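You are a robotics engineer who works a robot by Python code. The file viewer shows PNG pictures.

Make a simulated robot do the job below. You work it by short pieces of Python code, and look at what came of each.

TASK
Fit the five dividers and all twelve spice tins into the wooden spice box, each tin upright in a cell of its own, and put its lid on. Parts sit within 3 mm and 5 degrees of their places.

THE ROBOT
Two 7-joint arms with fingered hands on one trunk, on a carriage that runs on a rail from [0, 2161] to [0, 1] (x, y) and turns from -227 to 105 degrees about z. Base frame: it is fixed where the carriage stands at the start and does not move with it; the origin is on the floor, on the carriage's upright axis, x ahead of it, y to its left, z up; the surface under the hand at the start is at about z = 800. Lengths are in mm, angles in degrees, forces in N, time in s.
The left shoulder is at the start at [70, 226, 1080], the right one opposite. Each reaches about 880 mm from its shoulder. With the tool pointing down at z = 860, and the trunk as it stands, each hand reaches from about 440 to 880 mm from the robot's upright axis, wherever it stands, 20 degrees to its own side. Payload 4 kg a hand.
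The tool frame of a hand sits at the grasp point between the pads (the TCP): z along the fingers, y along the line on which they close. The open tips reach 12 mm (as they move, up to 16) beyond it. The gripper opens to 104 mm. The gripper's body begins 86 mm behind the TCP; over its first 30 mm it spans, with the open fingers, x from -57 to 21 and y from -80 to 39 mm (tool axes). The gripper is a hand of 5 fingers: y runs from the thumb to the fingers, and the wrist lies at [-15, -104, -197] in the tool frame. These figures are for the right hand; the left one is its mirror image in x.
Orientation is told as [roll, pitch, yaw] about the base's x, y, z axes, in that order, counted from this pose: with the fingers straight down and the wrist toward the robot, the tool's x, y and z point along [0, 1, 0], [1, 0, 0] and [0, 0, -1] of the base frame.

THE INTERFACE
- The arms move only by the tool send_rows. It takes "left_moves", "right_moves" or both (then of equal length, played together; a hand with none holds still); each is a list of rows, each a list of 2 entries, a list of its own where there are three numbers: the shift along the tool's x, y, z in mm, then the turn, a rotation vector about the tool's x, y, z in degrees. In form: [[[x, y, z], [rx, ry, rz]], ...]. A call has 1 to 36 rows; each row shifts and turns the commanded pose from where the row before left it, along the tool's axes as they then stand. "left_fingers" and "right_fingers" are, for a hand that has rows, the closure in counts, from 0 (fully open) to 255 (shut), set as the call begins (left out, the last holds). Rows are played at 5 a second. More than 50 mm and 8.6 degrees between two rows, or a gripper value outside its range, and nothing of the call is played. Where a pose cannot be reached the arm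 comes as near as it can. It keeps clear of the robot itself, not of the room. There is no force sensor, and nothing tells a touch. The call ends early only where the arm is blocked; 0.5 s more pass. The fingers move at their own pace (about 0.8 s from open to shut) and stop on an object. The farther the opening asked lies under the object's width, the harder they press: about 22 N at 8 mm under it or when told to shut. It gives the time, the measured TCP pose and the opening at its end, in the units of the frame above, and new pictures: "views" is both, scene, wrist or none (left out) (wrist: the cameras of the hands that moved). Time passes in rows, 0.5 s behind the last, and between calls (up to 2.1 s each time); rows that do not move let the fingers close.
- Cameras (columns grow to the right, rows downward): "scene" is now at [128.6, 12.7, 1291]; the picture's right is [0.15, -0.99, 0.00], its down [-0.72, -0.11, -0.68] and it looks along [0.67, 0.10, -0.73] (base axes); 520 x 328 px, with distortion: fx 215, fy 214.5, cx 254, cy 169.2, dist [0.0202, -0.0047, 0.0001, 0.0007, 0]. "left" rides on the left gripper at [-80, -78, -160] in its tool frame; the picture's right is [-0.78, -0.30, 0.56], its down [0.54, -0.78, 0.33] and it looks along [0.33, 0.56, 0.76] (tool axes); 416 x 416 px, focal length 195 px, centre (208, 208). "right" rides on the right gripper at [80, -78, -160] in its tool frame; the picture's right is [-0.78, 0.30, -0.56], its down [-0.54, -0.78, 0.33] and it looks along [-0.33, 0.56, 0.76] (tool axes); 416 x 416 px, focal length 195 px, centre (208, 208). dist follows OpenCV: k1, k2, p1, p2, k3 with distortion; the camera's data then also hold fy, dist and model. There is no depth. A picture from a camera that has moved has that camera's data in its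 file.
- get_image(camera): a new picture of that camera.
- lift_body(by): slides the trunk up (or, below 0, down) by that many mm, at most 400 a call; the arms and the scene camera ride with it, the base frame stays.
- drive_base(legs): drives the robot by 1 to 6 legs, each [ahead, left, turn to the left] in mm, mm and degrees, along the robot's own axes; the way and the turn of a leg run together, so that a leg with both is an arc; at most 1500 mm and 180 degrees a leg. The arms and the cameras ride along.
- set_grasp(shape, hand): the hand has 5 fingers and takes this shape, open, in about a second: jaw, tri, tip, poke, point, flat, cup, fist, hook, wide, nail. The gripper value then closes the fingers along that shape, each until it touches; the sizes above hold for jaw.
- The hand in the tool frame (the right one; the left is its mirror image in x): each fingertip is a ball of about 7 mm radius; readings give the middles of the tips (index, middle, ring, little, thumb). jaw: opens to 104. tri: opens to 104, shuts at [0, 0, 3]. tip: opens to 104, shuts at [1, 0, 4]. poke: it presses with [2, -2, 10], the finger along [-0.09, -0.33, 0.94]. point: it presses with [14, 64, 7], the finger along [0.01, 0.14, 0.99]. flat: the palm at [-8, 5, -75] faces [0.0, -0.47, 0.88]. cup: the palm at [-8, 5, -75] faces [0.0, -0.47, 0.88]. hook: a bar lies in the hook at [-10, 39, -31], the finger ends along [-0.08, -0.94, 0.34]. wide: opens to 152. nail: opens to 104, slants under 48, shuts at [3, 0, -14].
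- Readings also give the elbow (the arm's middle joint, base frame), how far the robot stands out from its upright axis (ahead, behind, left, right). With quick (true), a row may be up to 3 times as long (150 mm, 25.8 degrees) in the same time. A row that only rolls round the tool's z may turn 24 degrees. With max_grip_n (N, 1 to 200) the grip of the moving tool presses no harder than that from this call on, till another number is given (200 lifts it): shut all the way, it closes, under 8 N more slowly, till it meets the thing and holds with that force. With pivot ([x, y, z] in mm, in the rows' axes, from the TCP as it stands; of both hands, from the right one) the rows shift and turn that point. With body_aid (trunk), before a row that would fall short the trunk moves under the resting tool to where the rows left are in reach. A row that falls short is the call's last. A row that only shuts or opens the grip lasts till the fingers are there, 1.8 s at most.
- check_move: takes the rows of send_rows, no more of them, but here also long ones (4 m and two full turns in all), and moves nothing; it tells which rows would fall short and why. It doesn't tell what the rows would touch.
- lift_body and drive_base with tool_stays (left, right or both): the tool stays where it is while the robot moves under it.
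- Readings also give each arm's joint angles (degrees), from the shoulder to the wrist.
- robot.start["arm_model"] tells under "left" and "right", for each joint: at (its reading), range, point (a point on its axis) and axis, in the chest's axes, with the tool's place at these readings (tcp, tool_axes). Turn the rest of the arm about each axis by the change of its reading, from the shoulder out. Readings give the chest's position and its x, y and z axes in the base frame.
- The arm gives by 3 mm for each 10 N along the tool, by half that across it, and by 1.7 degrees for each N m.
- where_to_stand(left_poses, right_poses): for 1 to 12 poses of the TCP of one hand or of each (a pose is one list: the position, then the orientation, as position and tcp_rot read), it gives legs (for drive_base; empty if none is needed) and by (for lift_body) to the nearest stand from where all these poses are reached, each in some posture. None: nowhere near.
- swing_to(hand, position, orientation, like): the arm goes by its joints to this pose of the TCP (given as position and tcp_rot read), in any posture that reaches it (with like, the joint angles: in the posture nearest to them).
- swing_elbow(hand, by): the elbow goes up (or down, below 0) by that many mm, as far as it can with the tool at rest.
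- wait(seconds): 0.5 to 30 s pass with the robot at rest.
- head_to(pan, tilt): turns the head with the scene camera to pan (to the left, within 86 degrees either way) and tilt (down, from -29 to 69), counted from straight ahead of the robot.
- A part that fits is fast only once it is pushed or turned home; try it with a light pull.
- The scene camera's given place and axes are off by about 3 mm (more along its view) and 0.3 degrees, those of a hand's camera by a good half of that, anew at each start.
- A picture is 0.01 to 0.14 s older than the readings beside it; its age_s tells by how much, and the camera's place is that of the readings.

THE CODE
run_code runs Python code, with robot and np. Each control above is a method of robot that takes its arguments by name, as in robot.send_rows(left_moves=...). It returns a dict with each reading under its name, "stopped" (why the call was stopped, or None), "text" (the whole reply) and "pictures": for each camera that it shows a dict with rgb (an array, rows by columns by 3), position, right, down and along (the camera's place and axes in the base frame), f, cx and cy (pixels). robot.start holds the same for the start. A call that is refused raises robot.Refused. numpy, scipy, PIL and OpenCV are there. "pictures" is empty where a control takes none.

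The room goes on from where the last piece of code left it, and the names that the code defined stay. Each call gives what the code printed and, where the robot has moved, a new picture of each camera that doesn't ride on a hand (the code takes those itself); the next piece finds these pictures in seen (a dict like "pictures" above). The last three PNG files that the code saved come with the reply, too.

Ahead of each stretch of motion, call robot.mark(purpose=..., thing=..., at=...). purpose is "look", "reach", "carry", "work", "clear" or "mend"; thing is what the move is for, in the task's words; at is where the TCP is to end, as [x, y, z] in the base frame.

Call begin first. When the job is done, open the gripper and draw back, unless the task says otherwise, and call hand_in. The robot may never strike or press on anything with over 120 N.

Request:
begin()

```text
The code runs in /workdir/runs/start0.
t: 0.0
left_position: [540.6, 313.3, 1122.3]
left_tcp_rot: [0.0, -0.1, 0.1]
left_opening: 103.8
left_shape: jaw
left_fingertips: [[-5.3, 57.7, 2.9], [11.4, 58.0, 3.7], [28.2, 60.0, 0.1], [42.8, 57.2, -18.5], [-0.5, -58.5, 2.3]]
left_joint angles: [81.6, 47.5, -30.6, 101.3, 63.3, -115.2, 32.2]
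left_elbow: [309.9, 471.0, 1062.2]
right_position: [598.0, -181.5, 1068.9]
right_tcp_rot: [0.1, -0.1, 0.1]
right_opening: 103.6
right_shape: jaw
right_fingertips: [[7.4, 58.4, 2.2], [-10.8, 58.7, 3.9], [-28.1, 59.1, 0.0], [-43.2, 57.1, -18.5], [-0.7, -58.9, 1.5]]
right_joint angles: [94.2, 40.1, -63.0, 98.0, -113.8, 97.4, -129.6]
right_elbow: [340.9, -429.1, 1108.8]
trunk travel left (down, up): [-575.0, 365.0]
robot x, y, heading: [-1.4, 4.3, 0.1]
stands out: [674.0, 228.0, 2380.0, 509.0]
chest position: [0.6, 0.4, 1079.3]
chest axes: [[1.0, 0.0, 0.0], [0.0, 1.0, 0.0], [0.0, 0.0, 1.0]]
head pan, tilt: [8.7, 47.1]
at 0 s; pictures: scene
```

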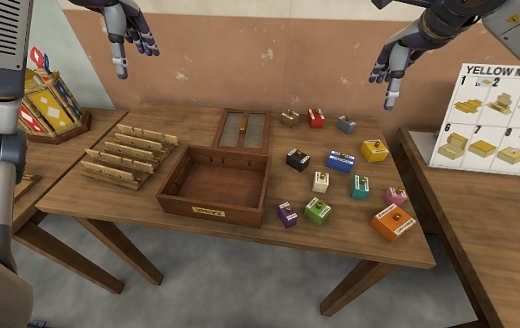

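```python
import numpy as np, cv2
from PIL import Image
s=robot.start
for k,v in s.items():
    if k not in('pictures',): print(k, v if k!='text' else '')
p=s['pictures']['scene']
print({k:v for k,v in p.items() if k!='rgb'})
im=Image.fromarray(p['rgb']); im.resize((1560,984),Image.LANCZOS).save('s0.png')
for c in ('left','right'):
    r=robot.get_image(camera=c)
    print(r.keys())
    q=r['pictures'][c]
    print({k:v for k,v in q.items() if k!='rgb'})
    Image.fromarray(q['rgb']).resize((1040,1040),Image.LANCZOS).save(c+'0.png')
```

```text
stopped None
text 
t 0.0
left_position [540.6, 313.3, 1122.3]
left_tcp_rot [0.0, -0.1, 0.1]
left_opening 103.8
left_shape jaw
left_fingertips [[-5.3, 57.7, 2.9], [11.4, 58.0, 3.7], [28.2, 60.0, 0.1], [42.8, 57.2, -18.5], [-0.5, -58.5, 2.3]]
left_joint angles [81.6, 47.5, -30.6, 101.3, 63.3, -115.2, 32.2]
left_elbow [309.9, 471.0, 1062.2]
right_position [598.0, -181.5, 1068.9]
right_tcp_rot [0.1, -0.1, 0.1]
right_opening 103.6
right_shape jaw
right_fingertips [[7.4, 58.4, 2.2], [-10.8, 58.7, 3.9], [-28.1, 59.1, 0.0], [-43.2, 57.1, -18.5], [-0.7, -58.9, 1.5]]
right_joint angles [94.2, 40.1, -63.0, 98.0, -113.8, 97.4, -129.6]
right_elbow [340.9, -429.1, 1108.8]
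trunk travel left (down, up) [-575.0, 365.0]
robot x, y, heading [-1.4, 4.3, 0.1]
stands out [674.0, 228.0, 2380.0, 509.0]
chest position [0.6, 0.4, 1079.3]
chest axes [[1.0, 0.0, 0.0], [0.0, 1.0, 0.0], [0.0, 0.0, 1.0]]
head pan, tilt [8.7, 47.1]
arm_model {'left': {'at': [81.64, 47.48, -30.64, 101.28, 63.34, -115.17, 32.19], 'range': [[-66.0, 170.0], [-23.0, 147.0], [-147.0, 147.0], [2.0, 144.0], [-164.0, 164.0], [-115.0, 115.0], [-172.0, 172.0]], 'point': [[70.0, 155.0, 0.0], [70.0, 225.0, 0.0], [138.2, 300.2, -10.0], [307.3, 468.7, -17.5], [358.8, 432.4, 65.7], [436.4, 327.5, 239.8], [469.5, 327.6, 195.9]], 'axis': [[0.0, -1.0, 0.0], [0.1454, 0.0, 0.9894], [-0.6687, -0.737, 0.0983], [0.5532, -0.5815, -0.5965], [-0.3563, 0.482, -0.8004], [-0.4247, -0.8466, -0.3208], [-0.6017, -0.0008, 0.7987]], 'slides': [False, False, False, False, False, False, False], 'tcp': [540.8, 312.7, 42.6], 'tool_axes': [[-0.0009, 1.0, 0.0003], [1.0, 0.0009, -0.0001], [-0.0001, 0.0003, -1.0]]}, 'right': {'at': [94.22, 40.08, -62.95, 97.96, -113.79, 97.37, -129.62], 'range': [[-66.0, 170.0], [-23.0, 147.0], [-147.0, 147.0], [2.0, 144.0], [-164.0, 164.0], [-115.0, 115.0], [-172.0, 172.0]], 'point': [[70.0, -155.0, 0.0], [70.0, -225.0, 0.0], [147.8, -290.7, 5.7], [340.2, -430.3, 29.1], [400.6, -362.9, 81.0], [493.6, -196.7, 186.2], [526.7, -196.7, 142.2]], 'axis': [[0.0, -1.0, 0.0], [0.0736, 0.0, -0.9973], [0.763, -0.6439, 0.0563], [-0.3576, -0.3479, 0.8666], [0.4277, 0.764, 0.4832], [-0.6154, 0.6376, -0.4634], [0.6018, 0.0003, -0.7987]], 'slides': [False, False, False, False, False, False, False], 'tcp': [598.1, -181.6, -11.1], 'tool_axes': [[-0.0003, 1.0, 0.0002], [1.0, 0.0003, 0.0], [0.0, 0.0002, -1.0]]}}
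{'position': array([ 128.6,   12.7, 1291. ]), 'right': array([ 0.1517, -0.9884,  0.    ]), 'down': array([-0.7246, -0.1112, -0.6801]), 'along': array([ 0.6723,  0.1032, -0.7331]), 'f': 215.0, 'cx': 254.0, 'cy': 169.2, 'fy': 214.5, 'dist': array([ 0.0202, -0.0047,  0.0001,  0.0007,  0.    ]), 'model': 'radial', 'age_s': 0.029}
dict_keys(['stopped', 'text', 'taken', 'pictures'])
{'position': array([ 463.9,  232.9, 1282.3]), 'right': array([-0.2961, -0.7768, -0.5556]), 'down': array([-0.7772,  0.5342, -0.3328]), 'along': array([ 0.5554,  0.3333, -0.7619]), 'f': 195.2, 'cx': 208.0, 'cy': 208.0, 'age_s': 0.045}
dict_keys(['stopped', 'text', 'taken', 'pictures'])
{'position': array([ 520.2, -101.2, 1229.7]), 'right': array([ 0.297 , -0.7764,  0.5559]), 'down': array([-0.7769, -0.535 , -0.332 ]), 'along': array([ 0.5551, -0.3333, -0.762 ]), 'f': 195.2, 'cx': 208.0, 'cy': 208.0, 'age_s': 0.04}
at 0 s; pictures: s0.png, left0.png, right0.png
```

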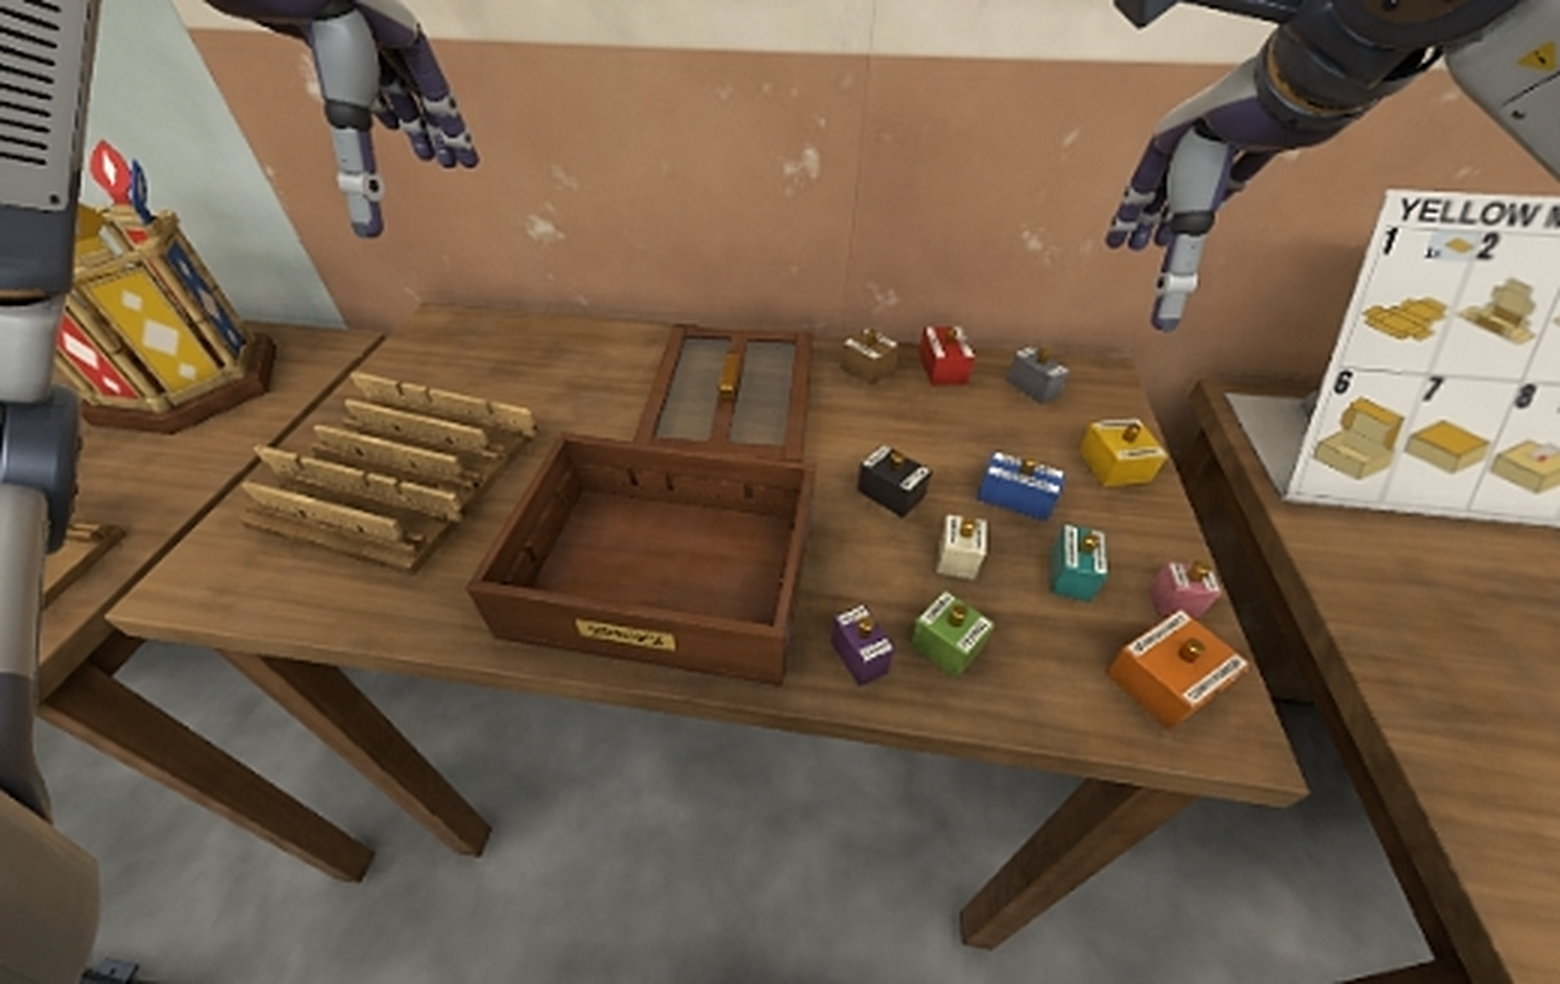

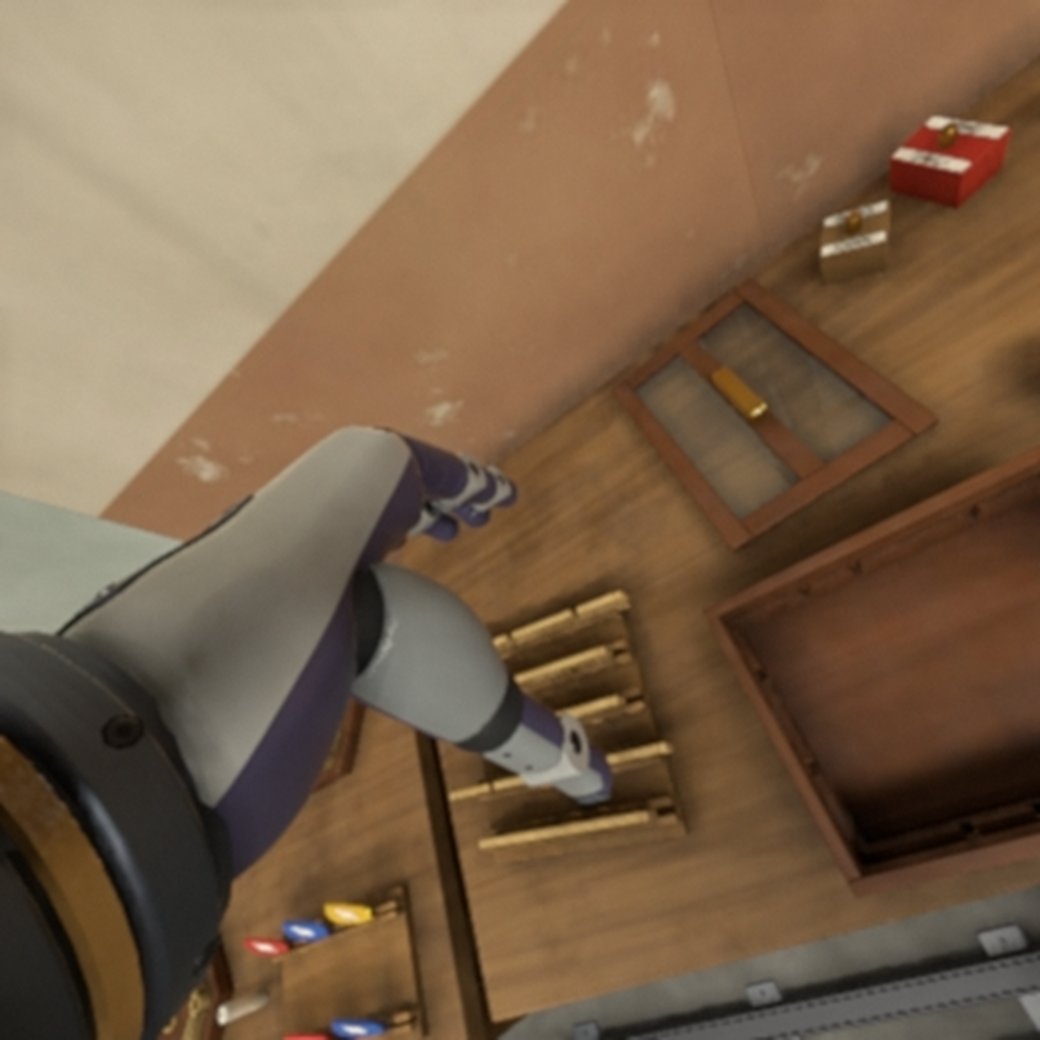

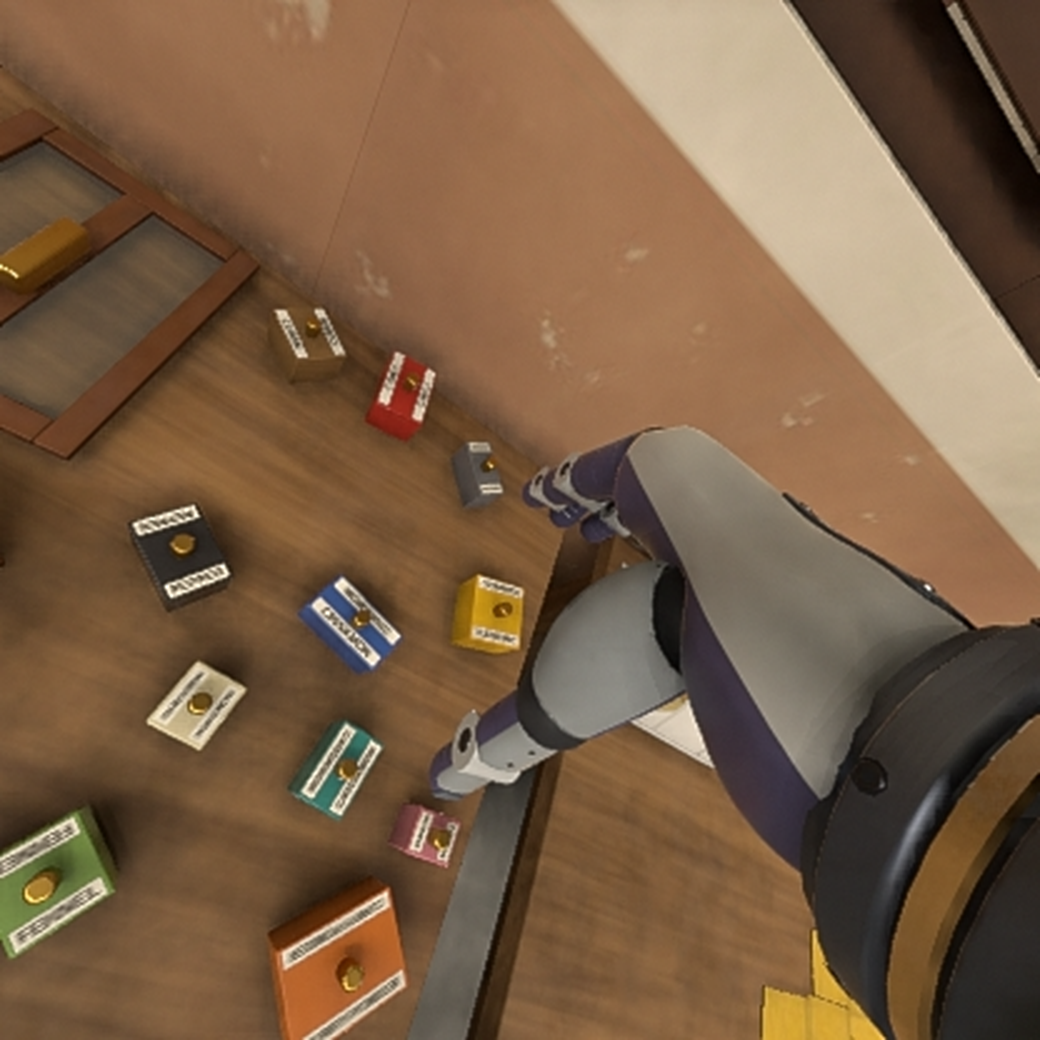

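```python
import pickle
from scipy.spatial.transform import Rotation as Rot
from scipy.optimize import least_squares
from scipy import ndimage as ndi
from PIL import ImageDraw
PICS={}
def keep(name,p):
    PICS[name]=dict(p); return PICS[name]
keep('S0',robot.start['pictures']['scene'])
keep('L0',robot.get_image(camera='left')['pictures']['left'])
keep('R0',robot.get_image(camera='right')['pictures']['right'])
def camR(p): return np.array([p['right'],p['down'],p['along']],float)
def proj(p,P):
    P=np.asarray(P,float); sh=P.shape
    Q=(P.reshape(-1,3)-p['position'])@camR(p).T
    x=Q[:,0]/Q[:,2]; y=Q[:,1]/Q[:,2]
    if 'dist' in p and p['dist'] is not None:
        k1,k2,p1,p2,k3=p['dist']; r2=x*x+y*y
        rad=1+k1*r2+k2*r2*r2+k3*r2**3
        x,y=x*rad+2*p1*x*y+p2*(r2+2*x*x), y*rad+p1*(r2+2*y*y)+2*p2*x*y
    return np.stack([p['f']*x+p['cx'],p.get('fy',p['f'])*y+p['cy']],-1).reshape(sh[:-1]+(2,))
def ray(p,uv):
    uv=np.asarray(uv,float).reshape(-1,2)
    K=np.array([[p['f'],0,p['cx']],[0,p.get('fy',p['f']),p['cy']],[0,0,1]])
    d=np.array(p['dist'],float) if 'dist' in p else np.zeros(5)
    xy=cv2.undistortPoints(uv.reshape(-1,1,2),K,d).reshape(-1,2)
    v=np.c_[xy,np.ones(len(xy))]@camR(p)
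    return v/np.linalg.norm(v,axis=1,keepdims=True)
def onz(p,uv,z):
    v=ray(p,uv); t=(z-p['position'][2])/v[:,2]
    r=p['position']+v*t[:,None]
    return r[0] if np.ndim(uv)==1 else r
def tri(obs):
    A=np.zeros((3,3));b=np.zeros(3)
    for p,uv in obs:
        v=ray(p,uv)[0];M=np.eye(3)-np.outer(v,v);A+=M;b+=M@p['position']
    X=np.linalg.solve(A,b)
    return X,[np.round(proj(p,X)-np.array(uv),2) for p,uv in obs]
def crop(p,x0,y0,x1,y1,k=None,name=None,gain=1.0,gamma=1.0,ticks=10,lines=None,pts=None):
    if k is None: k=max(1,int(min(1400/(x1-x0),1100/(y1-y0))))
    rgb=p['rgb']
    M=np.array([[1/k,0,x0+0.5/k-0.5],[0,1/k,y0+0.5/k-0.5]])
    a=cv2.warpAffine(rgb,M,((x1-x0)*k,(y1-y0)*k),flags=cv2.INTER_CUBIC|cv2.WARP_INVERSE_MAP)
    a=np.clip(255*(np.clip(a.astype(float)*gain/255,0,1))**gamma,0,255).astype(np.uint8)
    im=Image.fromarray(a); d=ImageDraw.Draw(im)
    tf=lambda u,v:((u-x0+0.5)*k-0.5,(v-y0+0.5)*k-0.5)
    for u in range((x0//ticks+1)*ticks,x1,ticks):
        X,_=tf(u,0); d.line([X,0,X,8],fill=(0,255,255)); d.text((X+2,8),str(u),fill=(0,255,255))
    for v in range((y0//ticks+1)*ticks,y1,ticks):
        _,Y=tf(0,v); d.line([0,Y,8,Y],fill=(0,255,255)); d.text((10,Y-5),str(v),fill=(0,255,255))
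    for L in (lines or []):
        col=(0,255,0)
        if isinstance(L,tuple): L,col=L
        uv=proj(p,np.array(L,float)); d.line([tf(*q) for q in uv],fill=col,width=1)
    for P in (pts or []):
        X,Y=tf(*proj(p,np.array(P,float))); d.ellipse([X-2,Y-2,X+2,Y+2],outline=(255,0,255))
    if name: im.save(name)
    return im
def ortho(p,z,x0,x1,y0,y1,k=2,name=None,gamma=1.0,grid=50,lines=None):
    # picture up = +x, left = +y
    xs=x1-(np.arange(int((x1-x0)*k))+0.5)/k; ys=y1-(np.arange(int((y1-y0)*k))+0.5)/k
    X,Y=np.meshgrid(xs,ys,indexing='ij')
    P=np.stack([X,Y,np.full_like(X,z)],-1)
    uv=proj(p,P).astype(np.float32)
    a=cv2.remap(p['rgb'],uv[...,0],uv[...,1],cv2.INTER_CUBIC)
    a[((P-p['position'])@np.array(p['along']))<1]=0
    a=(255*(a/255.)**gamma).astype(np.uint8)
    im=Image.fromarray(a); d=ImageDraw.Draw(im)
    if grid:
        for x in range(int(np.ceil(x0/grid)*grid),int(x1),grid):
            r=(x1-x)*k-0.5; d.line([0,r,10,r],fill=(0,255,255)); d.text((12,r-5),str(x),fill=(0,255,255))
        for y in range(int(np.ceil(y0/grid)*grid),int(y1),grid):
            c=(y1-y)*k-0.5; d.line([c,0,c,10],fill=(0,255,255)); d.text((c+2,10),str(y),fill=(0,255,255))
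    for L in (lines or []):
        col=(0,255,0)
        if isinstance(L,tuple): L,col=L
        d.line([((y1-q[1])*k-0.5,(x1-q[0])*k-0.5) for q in L],fill=col,width=1)
    if name: im.save(name)
    return im
S0,L0,R0=PICS['S0'],PICS['L0'],PICS['R0']
crop(S0,70,110,190,200,name='a.png',gamma=0.8)
crop(S0,150,100,280,235,name='b.png',gamma=0.7)
crop(S0,270,100,425,250,name='c.png',gamma=0.8)
```

```text
at 0 s; pictures: a.png, b.png, c.png
```

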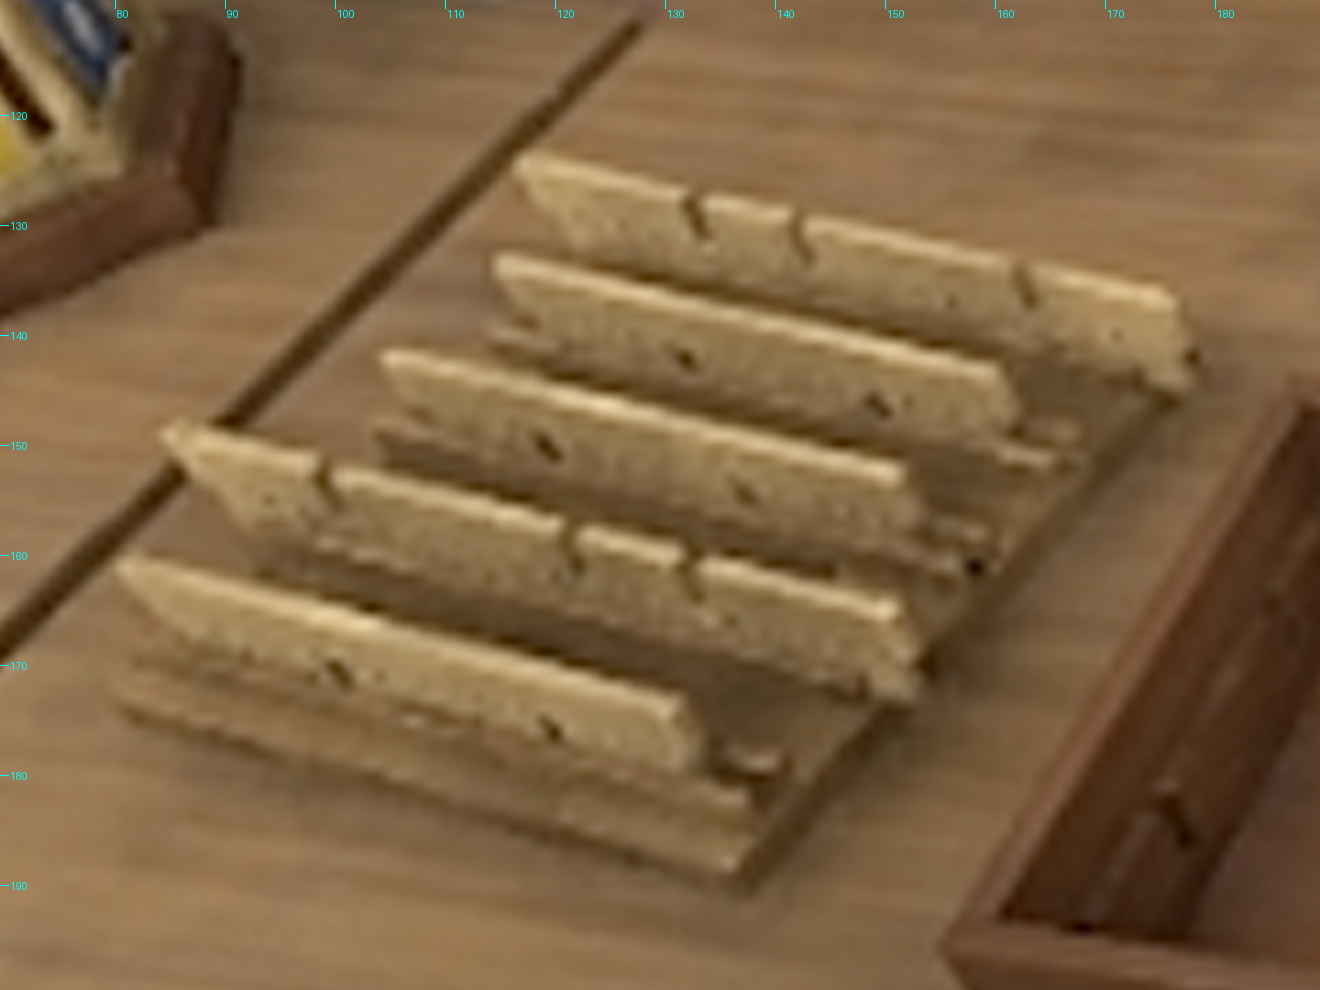

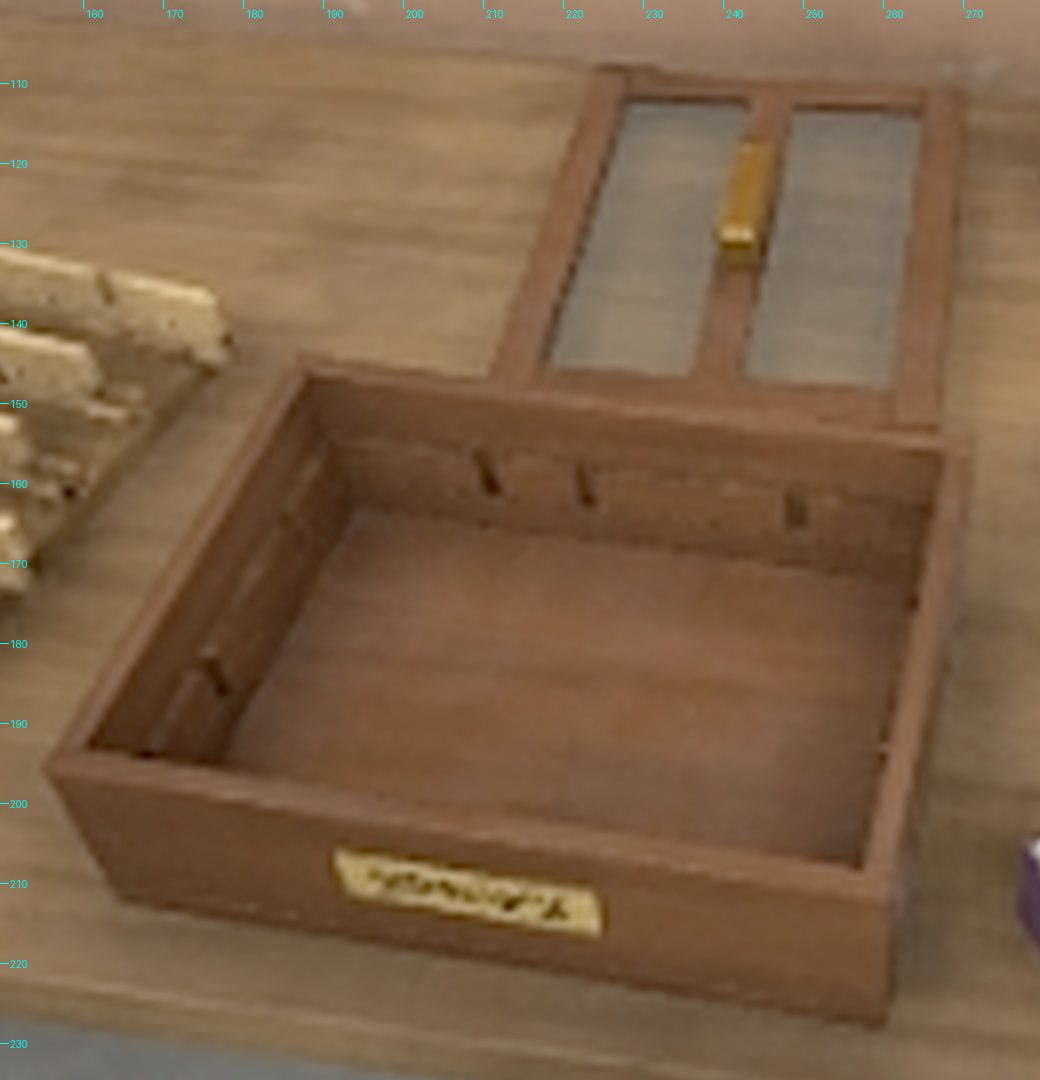

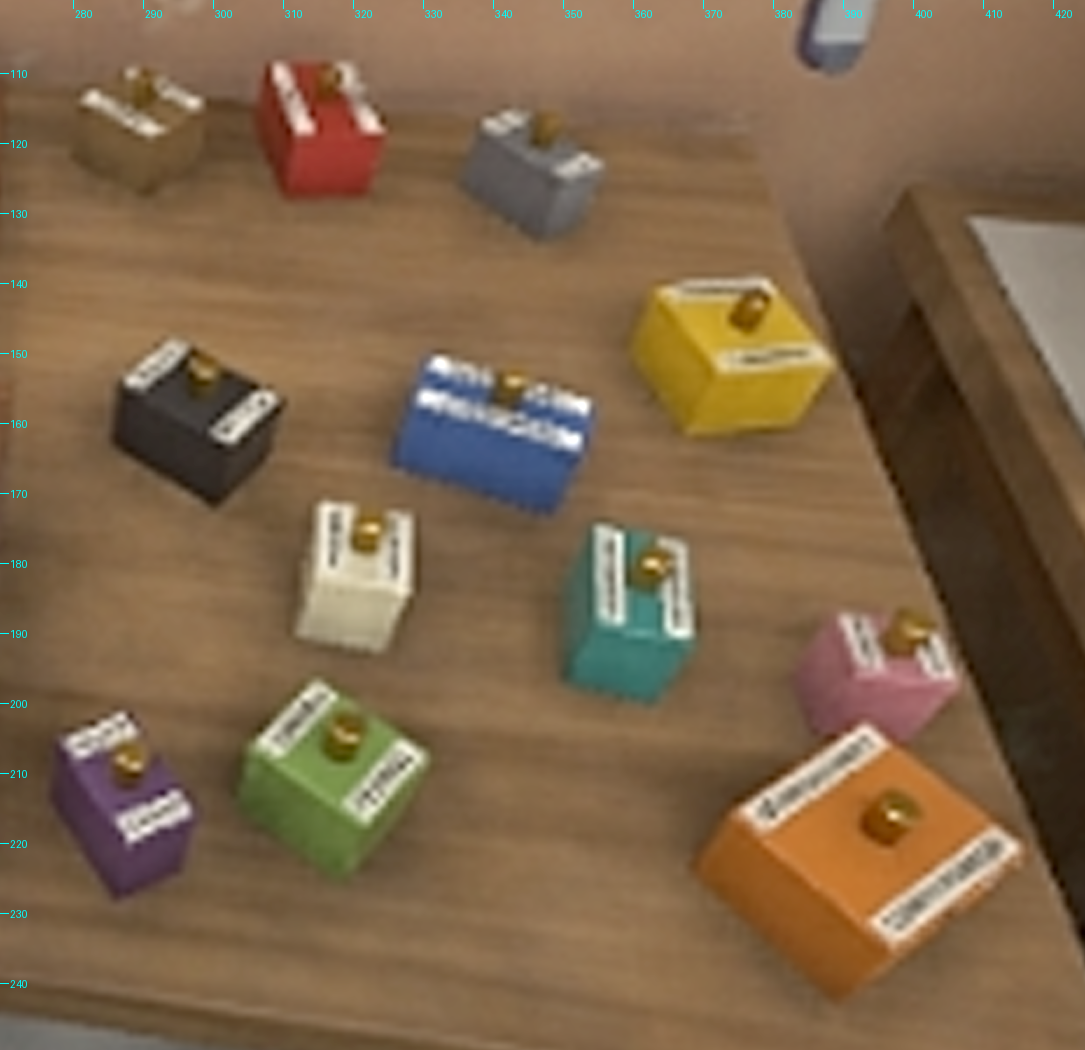

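```python
crop(L0,270,160,416,370,name='a.png',gamma=0.65)
crop(L0,170,220,300,360,name='b.png',gamma=0.75)
crop(L0,235,35,416,230,name='c.png',gamma=0.75)
```

```text
at 0 s; pictures: a.png, b.png, c.png
```

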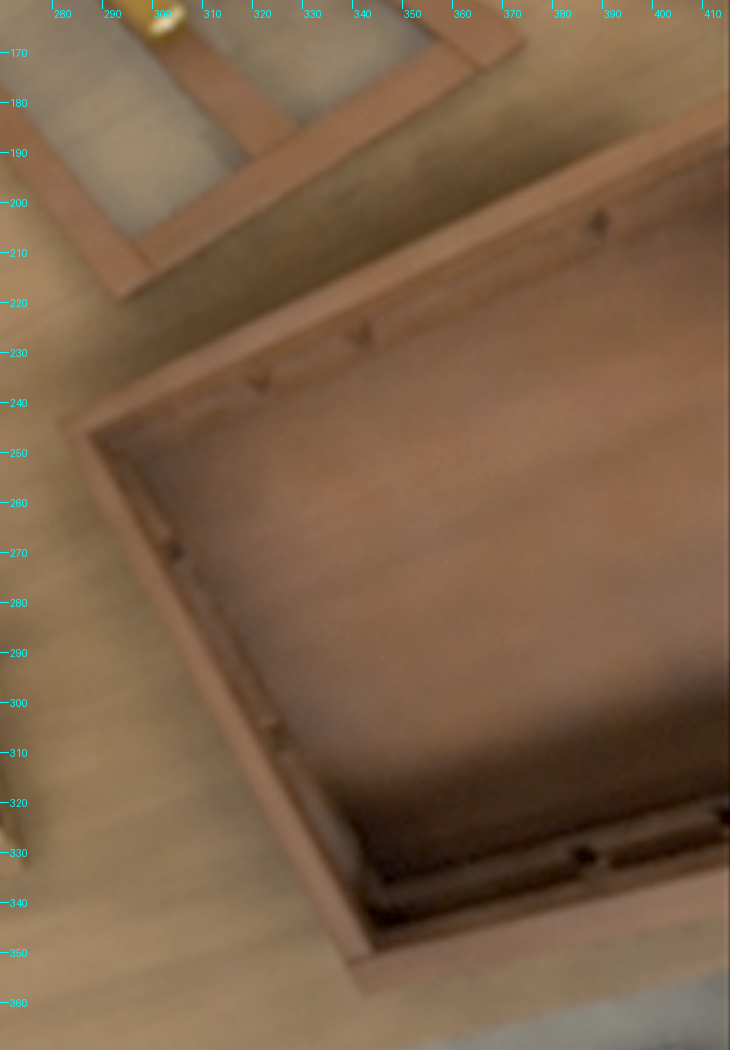

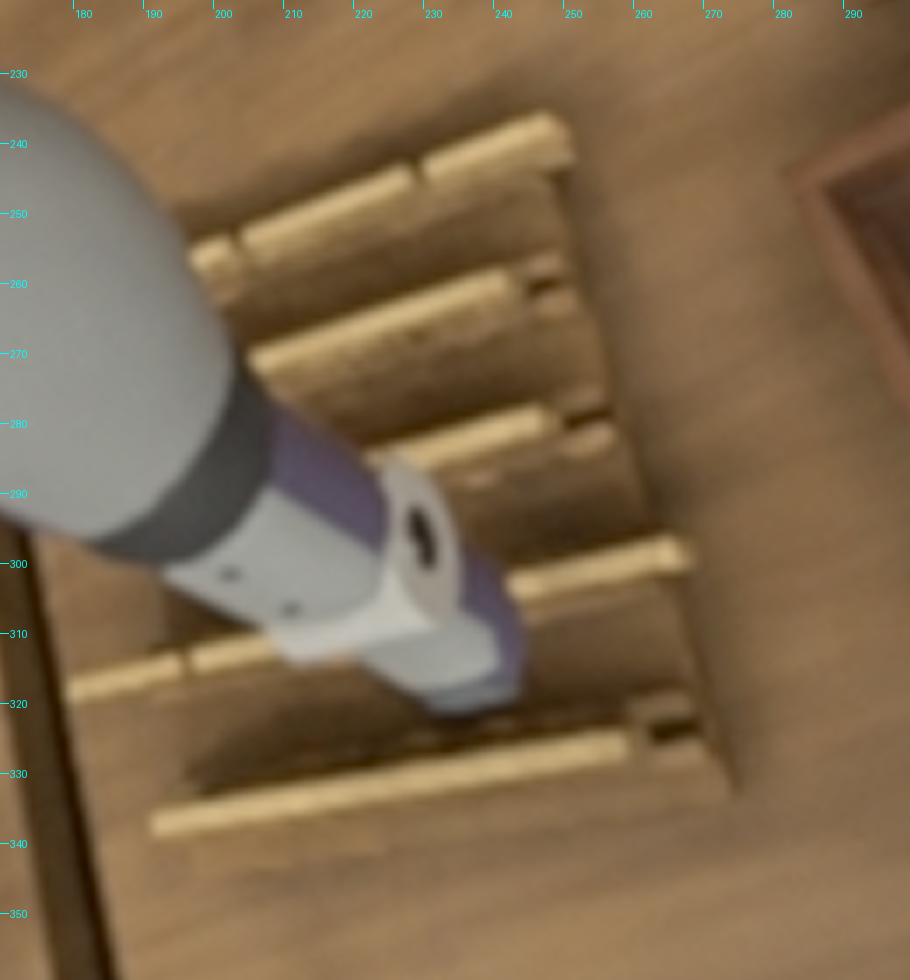

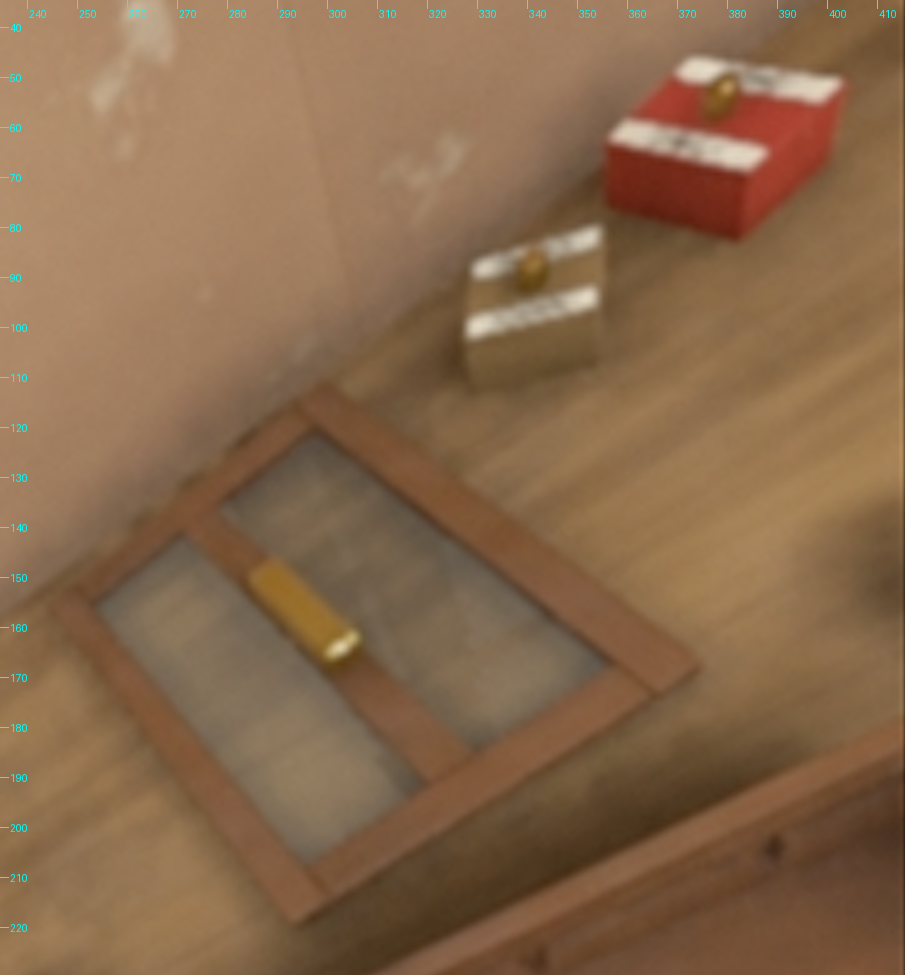

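```python
def T(n,*obs):
    X,e=tri(obs); print(n,np.round(X,1),e); return X
T('box far-left top',(S0,(187,143.7)),(L0,(281,244)))
T('box near-left top',(S0,(155,195.7)),(L0,(342,358.5)))
T('box far-left inner',(S0,(188,146.3)),(L0,(287.5,246)))
T('box near-left inner',(S0,(160.5,193)),(L0,(344.5,350)))
T('slot f1',(S0,(210,158)),(L0,(321.7,235.7)))
T('slot f2',(S0,(222.5,160)),(L0,(342,226.5)))
T('slot f3',(S0,(249,163)),(L0,(389.3,204)))
T('slot l1',(S0,(176,183)),(L0,(325,305.5)))
T('slot l2',(S0,(185.5,164)),(L0,(304.3,269.5)))
T('lid far right',(S0,(269.8,110.5)),(L0,(299,110.5)),(R0,(103,106.5)))
T('lid near right',(S0,(267,153)),(L0,(375,168)),(R0,(27,183)))
T('lid far left',(S0,(223.5,108)),(L0,(244,154.5)),(R0,(13,44)))
T('long far right end',(S0,(176,136.2)),(L0,(248.5,236.5)))
T('short 1 right end',(S0,(160,143.2)),(L0,(242,259)))
T('short 2 right end',(S0,(151.5,152.2)),(L0,(247.5,278.7)))
T('long near right end',(S0,(151,164.5)),(L0,(266,297.7)))
T('long near left end',(S0,(84.5,148.7)),(L0,(179,318.3)))
T('short 3 right end',(S0,(131.5,173.5)),(L0,(259,325.5)))
T('short 3 left end',(S0,(80.3,160.7)),(L0,(191,337.5)))
T('rack corner',(S0,(136,188.5)),(L0,(274,333.5)))
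for n,uv in dict(boxNL=(164.7,212),boxNR=(260,227.5),tabNL=(35,205),tabNR=(436,264),tabFR=(378,117),tabFL=(140,101)).items(): print(n,onz(S0,uv,800).round(1))
ortho(S0,800,300,1000,-450,600,k=1.3,name='a.png',gamma=0.8)
ortho(R0,835,350,950,-400,100,k=2,name='b.png',gamma=0.8)
ortho(S0,835,350,950,-400,100,k=2,name='c.png',gamma=0.8)
```

```text
box far-left top [585.3 287.5 870.8] [array([-0.71,  0.21]), array([ 0.47, -0.92])]
box near-left top [392.2 293.8 870.7] [array([-0.76,  0.13]), array([ 0.5 , -0.99])]
box far-left inner [575.2 279.4 870.8] [array([-0.31,  0.09]), array([ 0.19, -0.42])]
box near-left inner [400.9 284.  871.6] [array([-0.84,  0.15]), array([ 0.57, -1.1 ])]
slot f1 [571.4 215.7 836.1] [array([-0.03,  0.01]), array([-0.01, -0.05])]
slot f2 [569.8 176.2 835.2] [array([ 0.05, -0.03]), array([-0.08,  0.09])]
slot f3 [566.9  94.2 838.4] [array([ 0.23, -0.16]), array([-0.26,  0.43])]
slot l1 [461.1 279.  837.6] [array([-0.58,  0.13]), array([ 0.38, -0.73])]
slot l2 [528.2 276.8 843.5] [array([-0.66,  0.18]), array([ 0.44, -0.85])]
lid far right [902.8  69.3 810.6] [array([-0.71, -0.11]), array([1.24, 0.9 ]), array([ 1.54, -0.95])]
lid near right [650.5  52.5 807.7] [array([-0.93, -0.11]), array([ 0.95, -0.21]), array([1.42, 0.29])]
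lid far left [891.8 258.7 811.9] [array([-0.32, -0.28]), array([0.99, 1.12]), array([ 1.44, -1.23])]
long far right end [642.8 350.3 847.2] [array([-0.05,  0.01]), array([ 0.02, -0.07])]
short 1 right end [603.2 388.2 845.4] [array([-0.24,  0.03]), array([ 0.15, -0.27])]
short 2 right end [558.  393.8 846.9] [array([-0.33,  0.03]), array([ 0.22, -0.36])]
long near right end [509.2 371.9 846.3] [array([-0.62,  0.07]), array([ 0.42, -0.67])]
long near left end [546.  610.2 842.8] [array([-1.03, -0.16]), array([ 0.78, -0.76])]
short 3 right end [468.9 409.1 846. ] [array([-0.82,  0.04]), array([ 0.56, -0.85])]
short 3 left end [495.6 585.  843.6] [array([-0.95, -0.12]), array([ 0.7 , -0.75])]
rack corner [446.9 399.7 808.4] [array([-0.8 ,  0.07]), array([ 0.52, -0.83])]
boxNL [391.8 290.  800. ]
boxNR [385.4  37.1 800. ]
tabNL [361.5 639.2 800. ]
tabNR [ 359.2 -354.   800. ]
tabFR [ 934.8 -363.   800. ]
tabFL [906.9 637.6 800. ]
at 0 s; pictures: a.png, b.png, c.png
```

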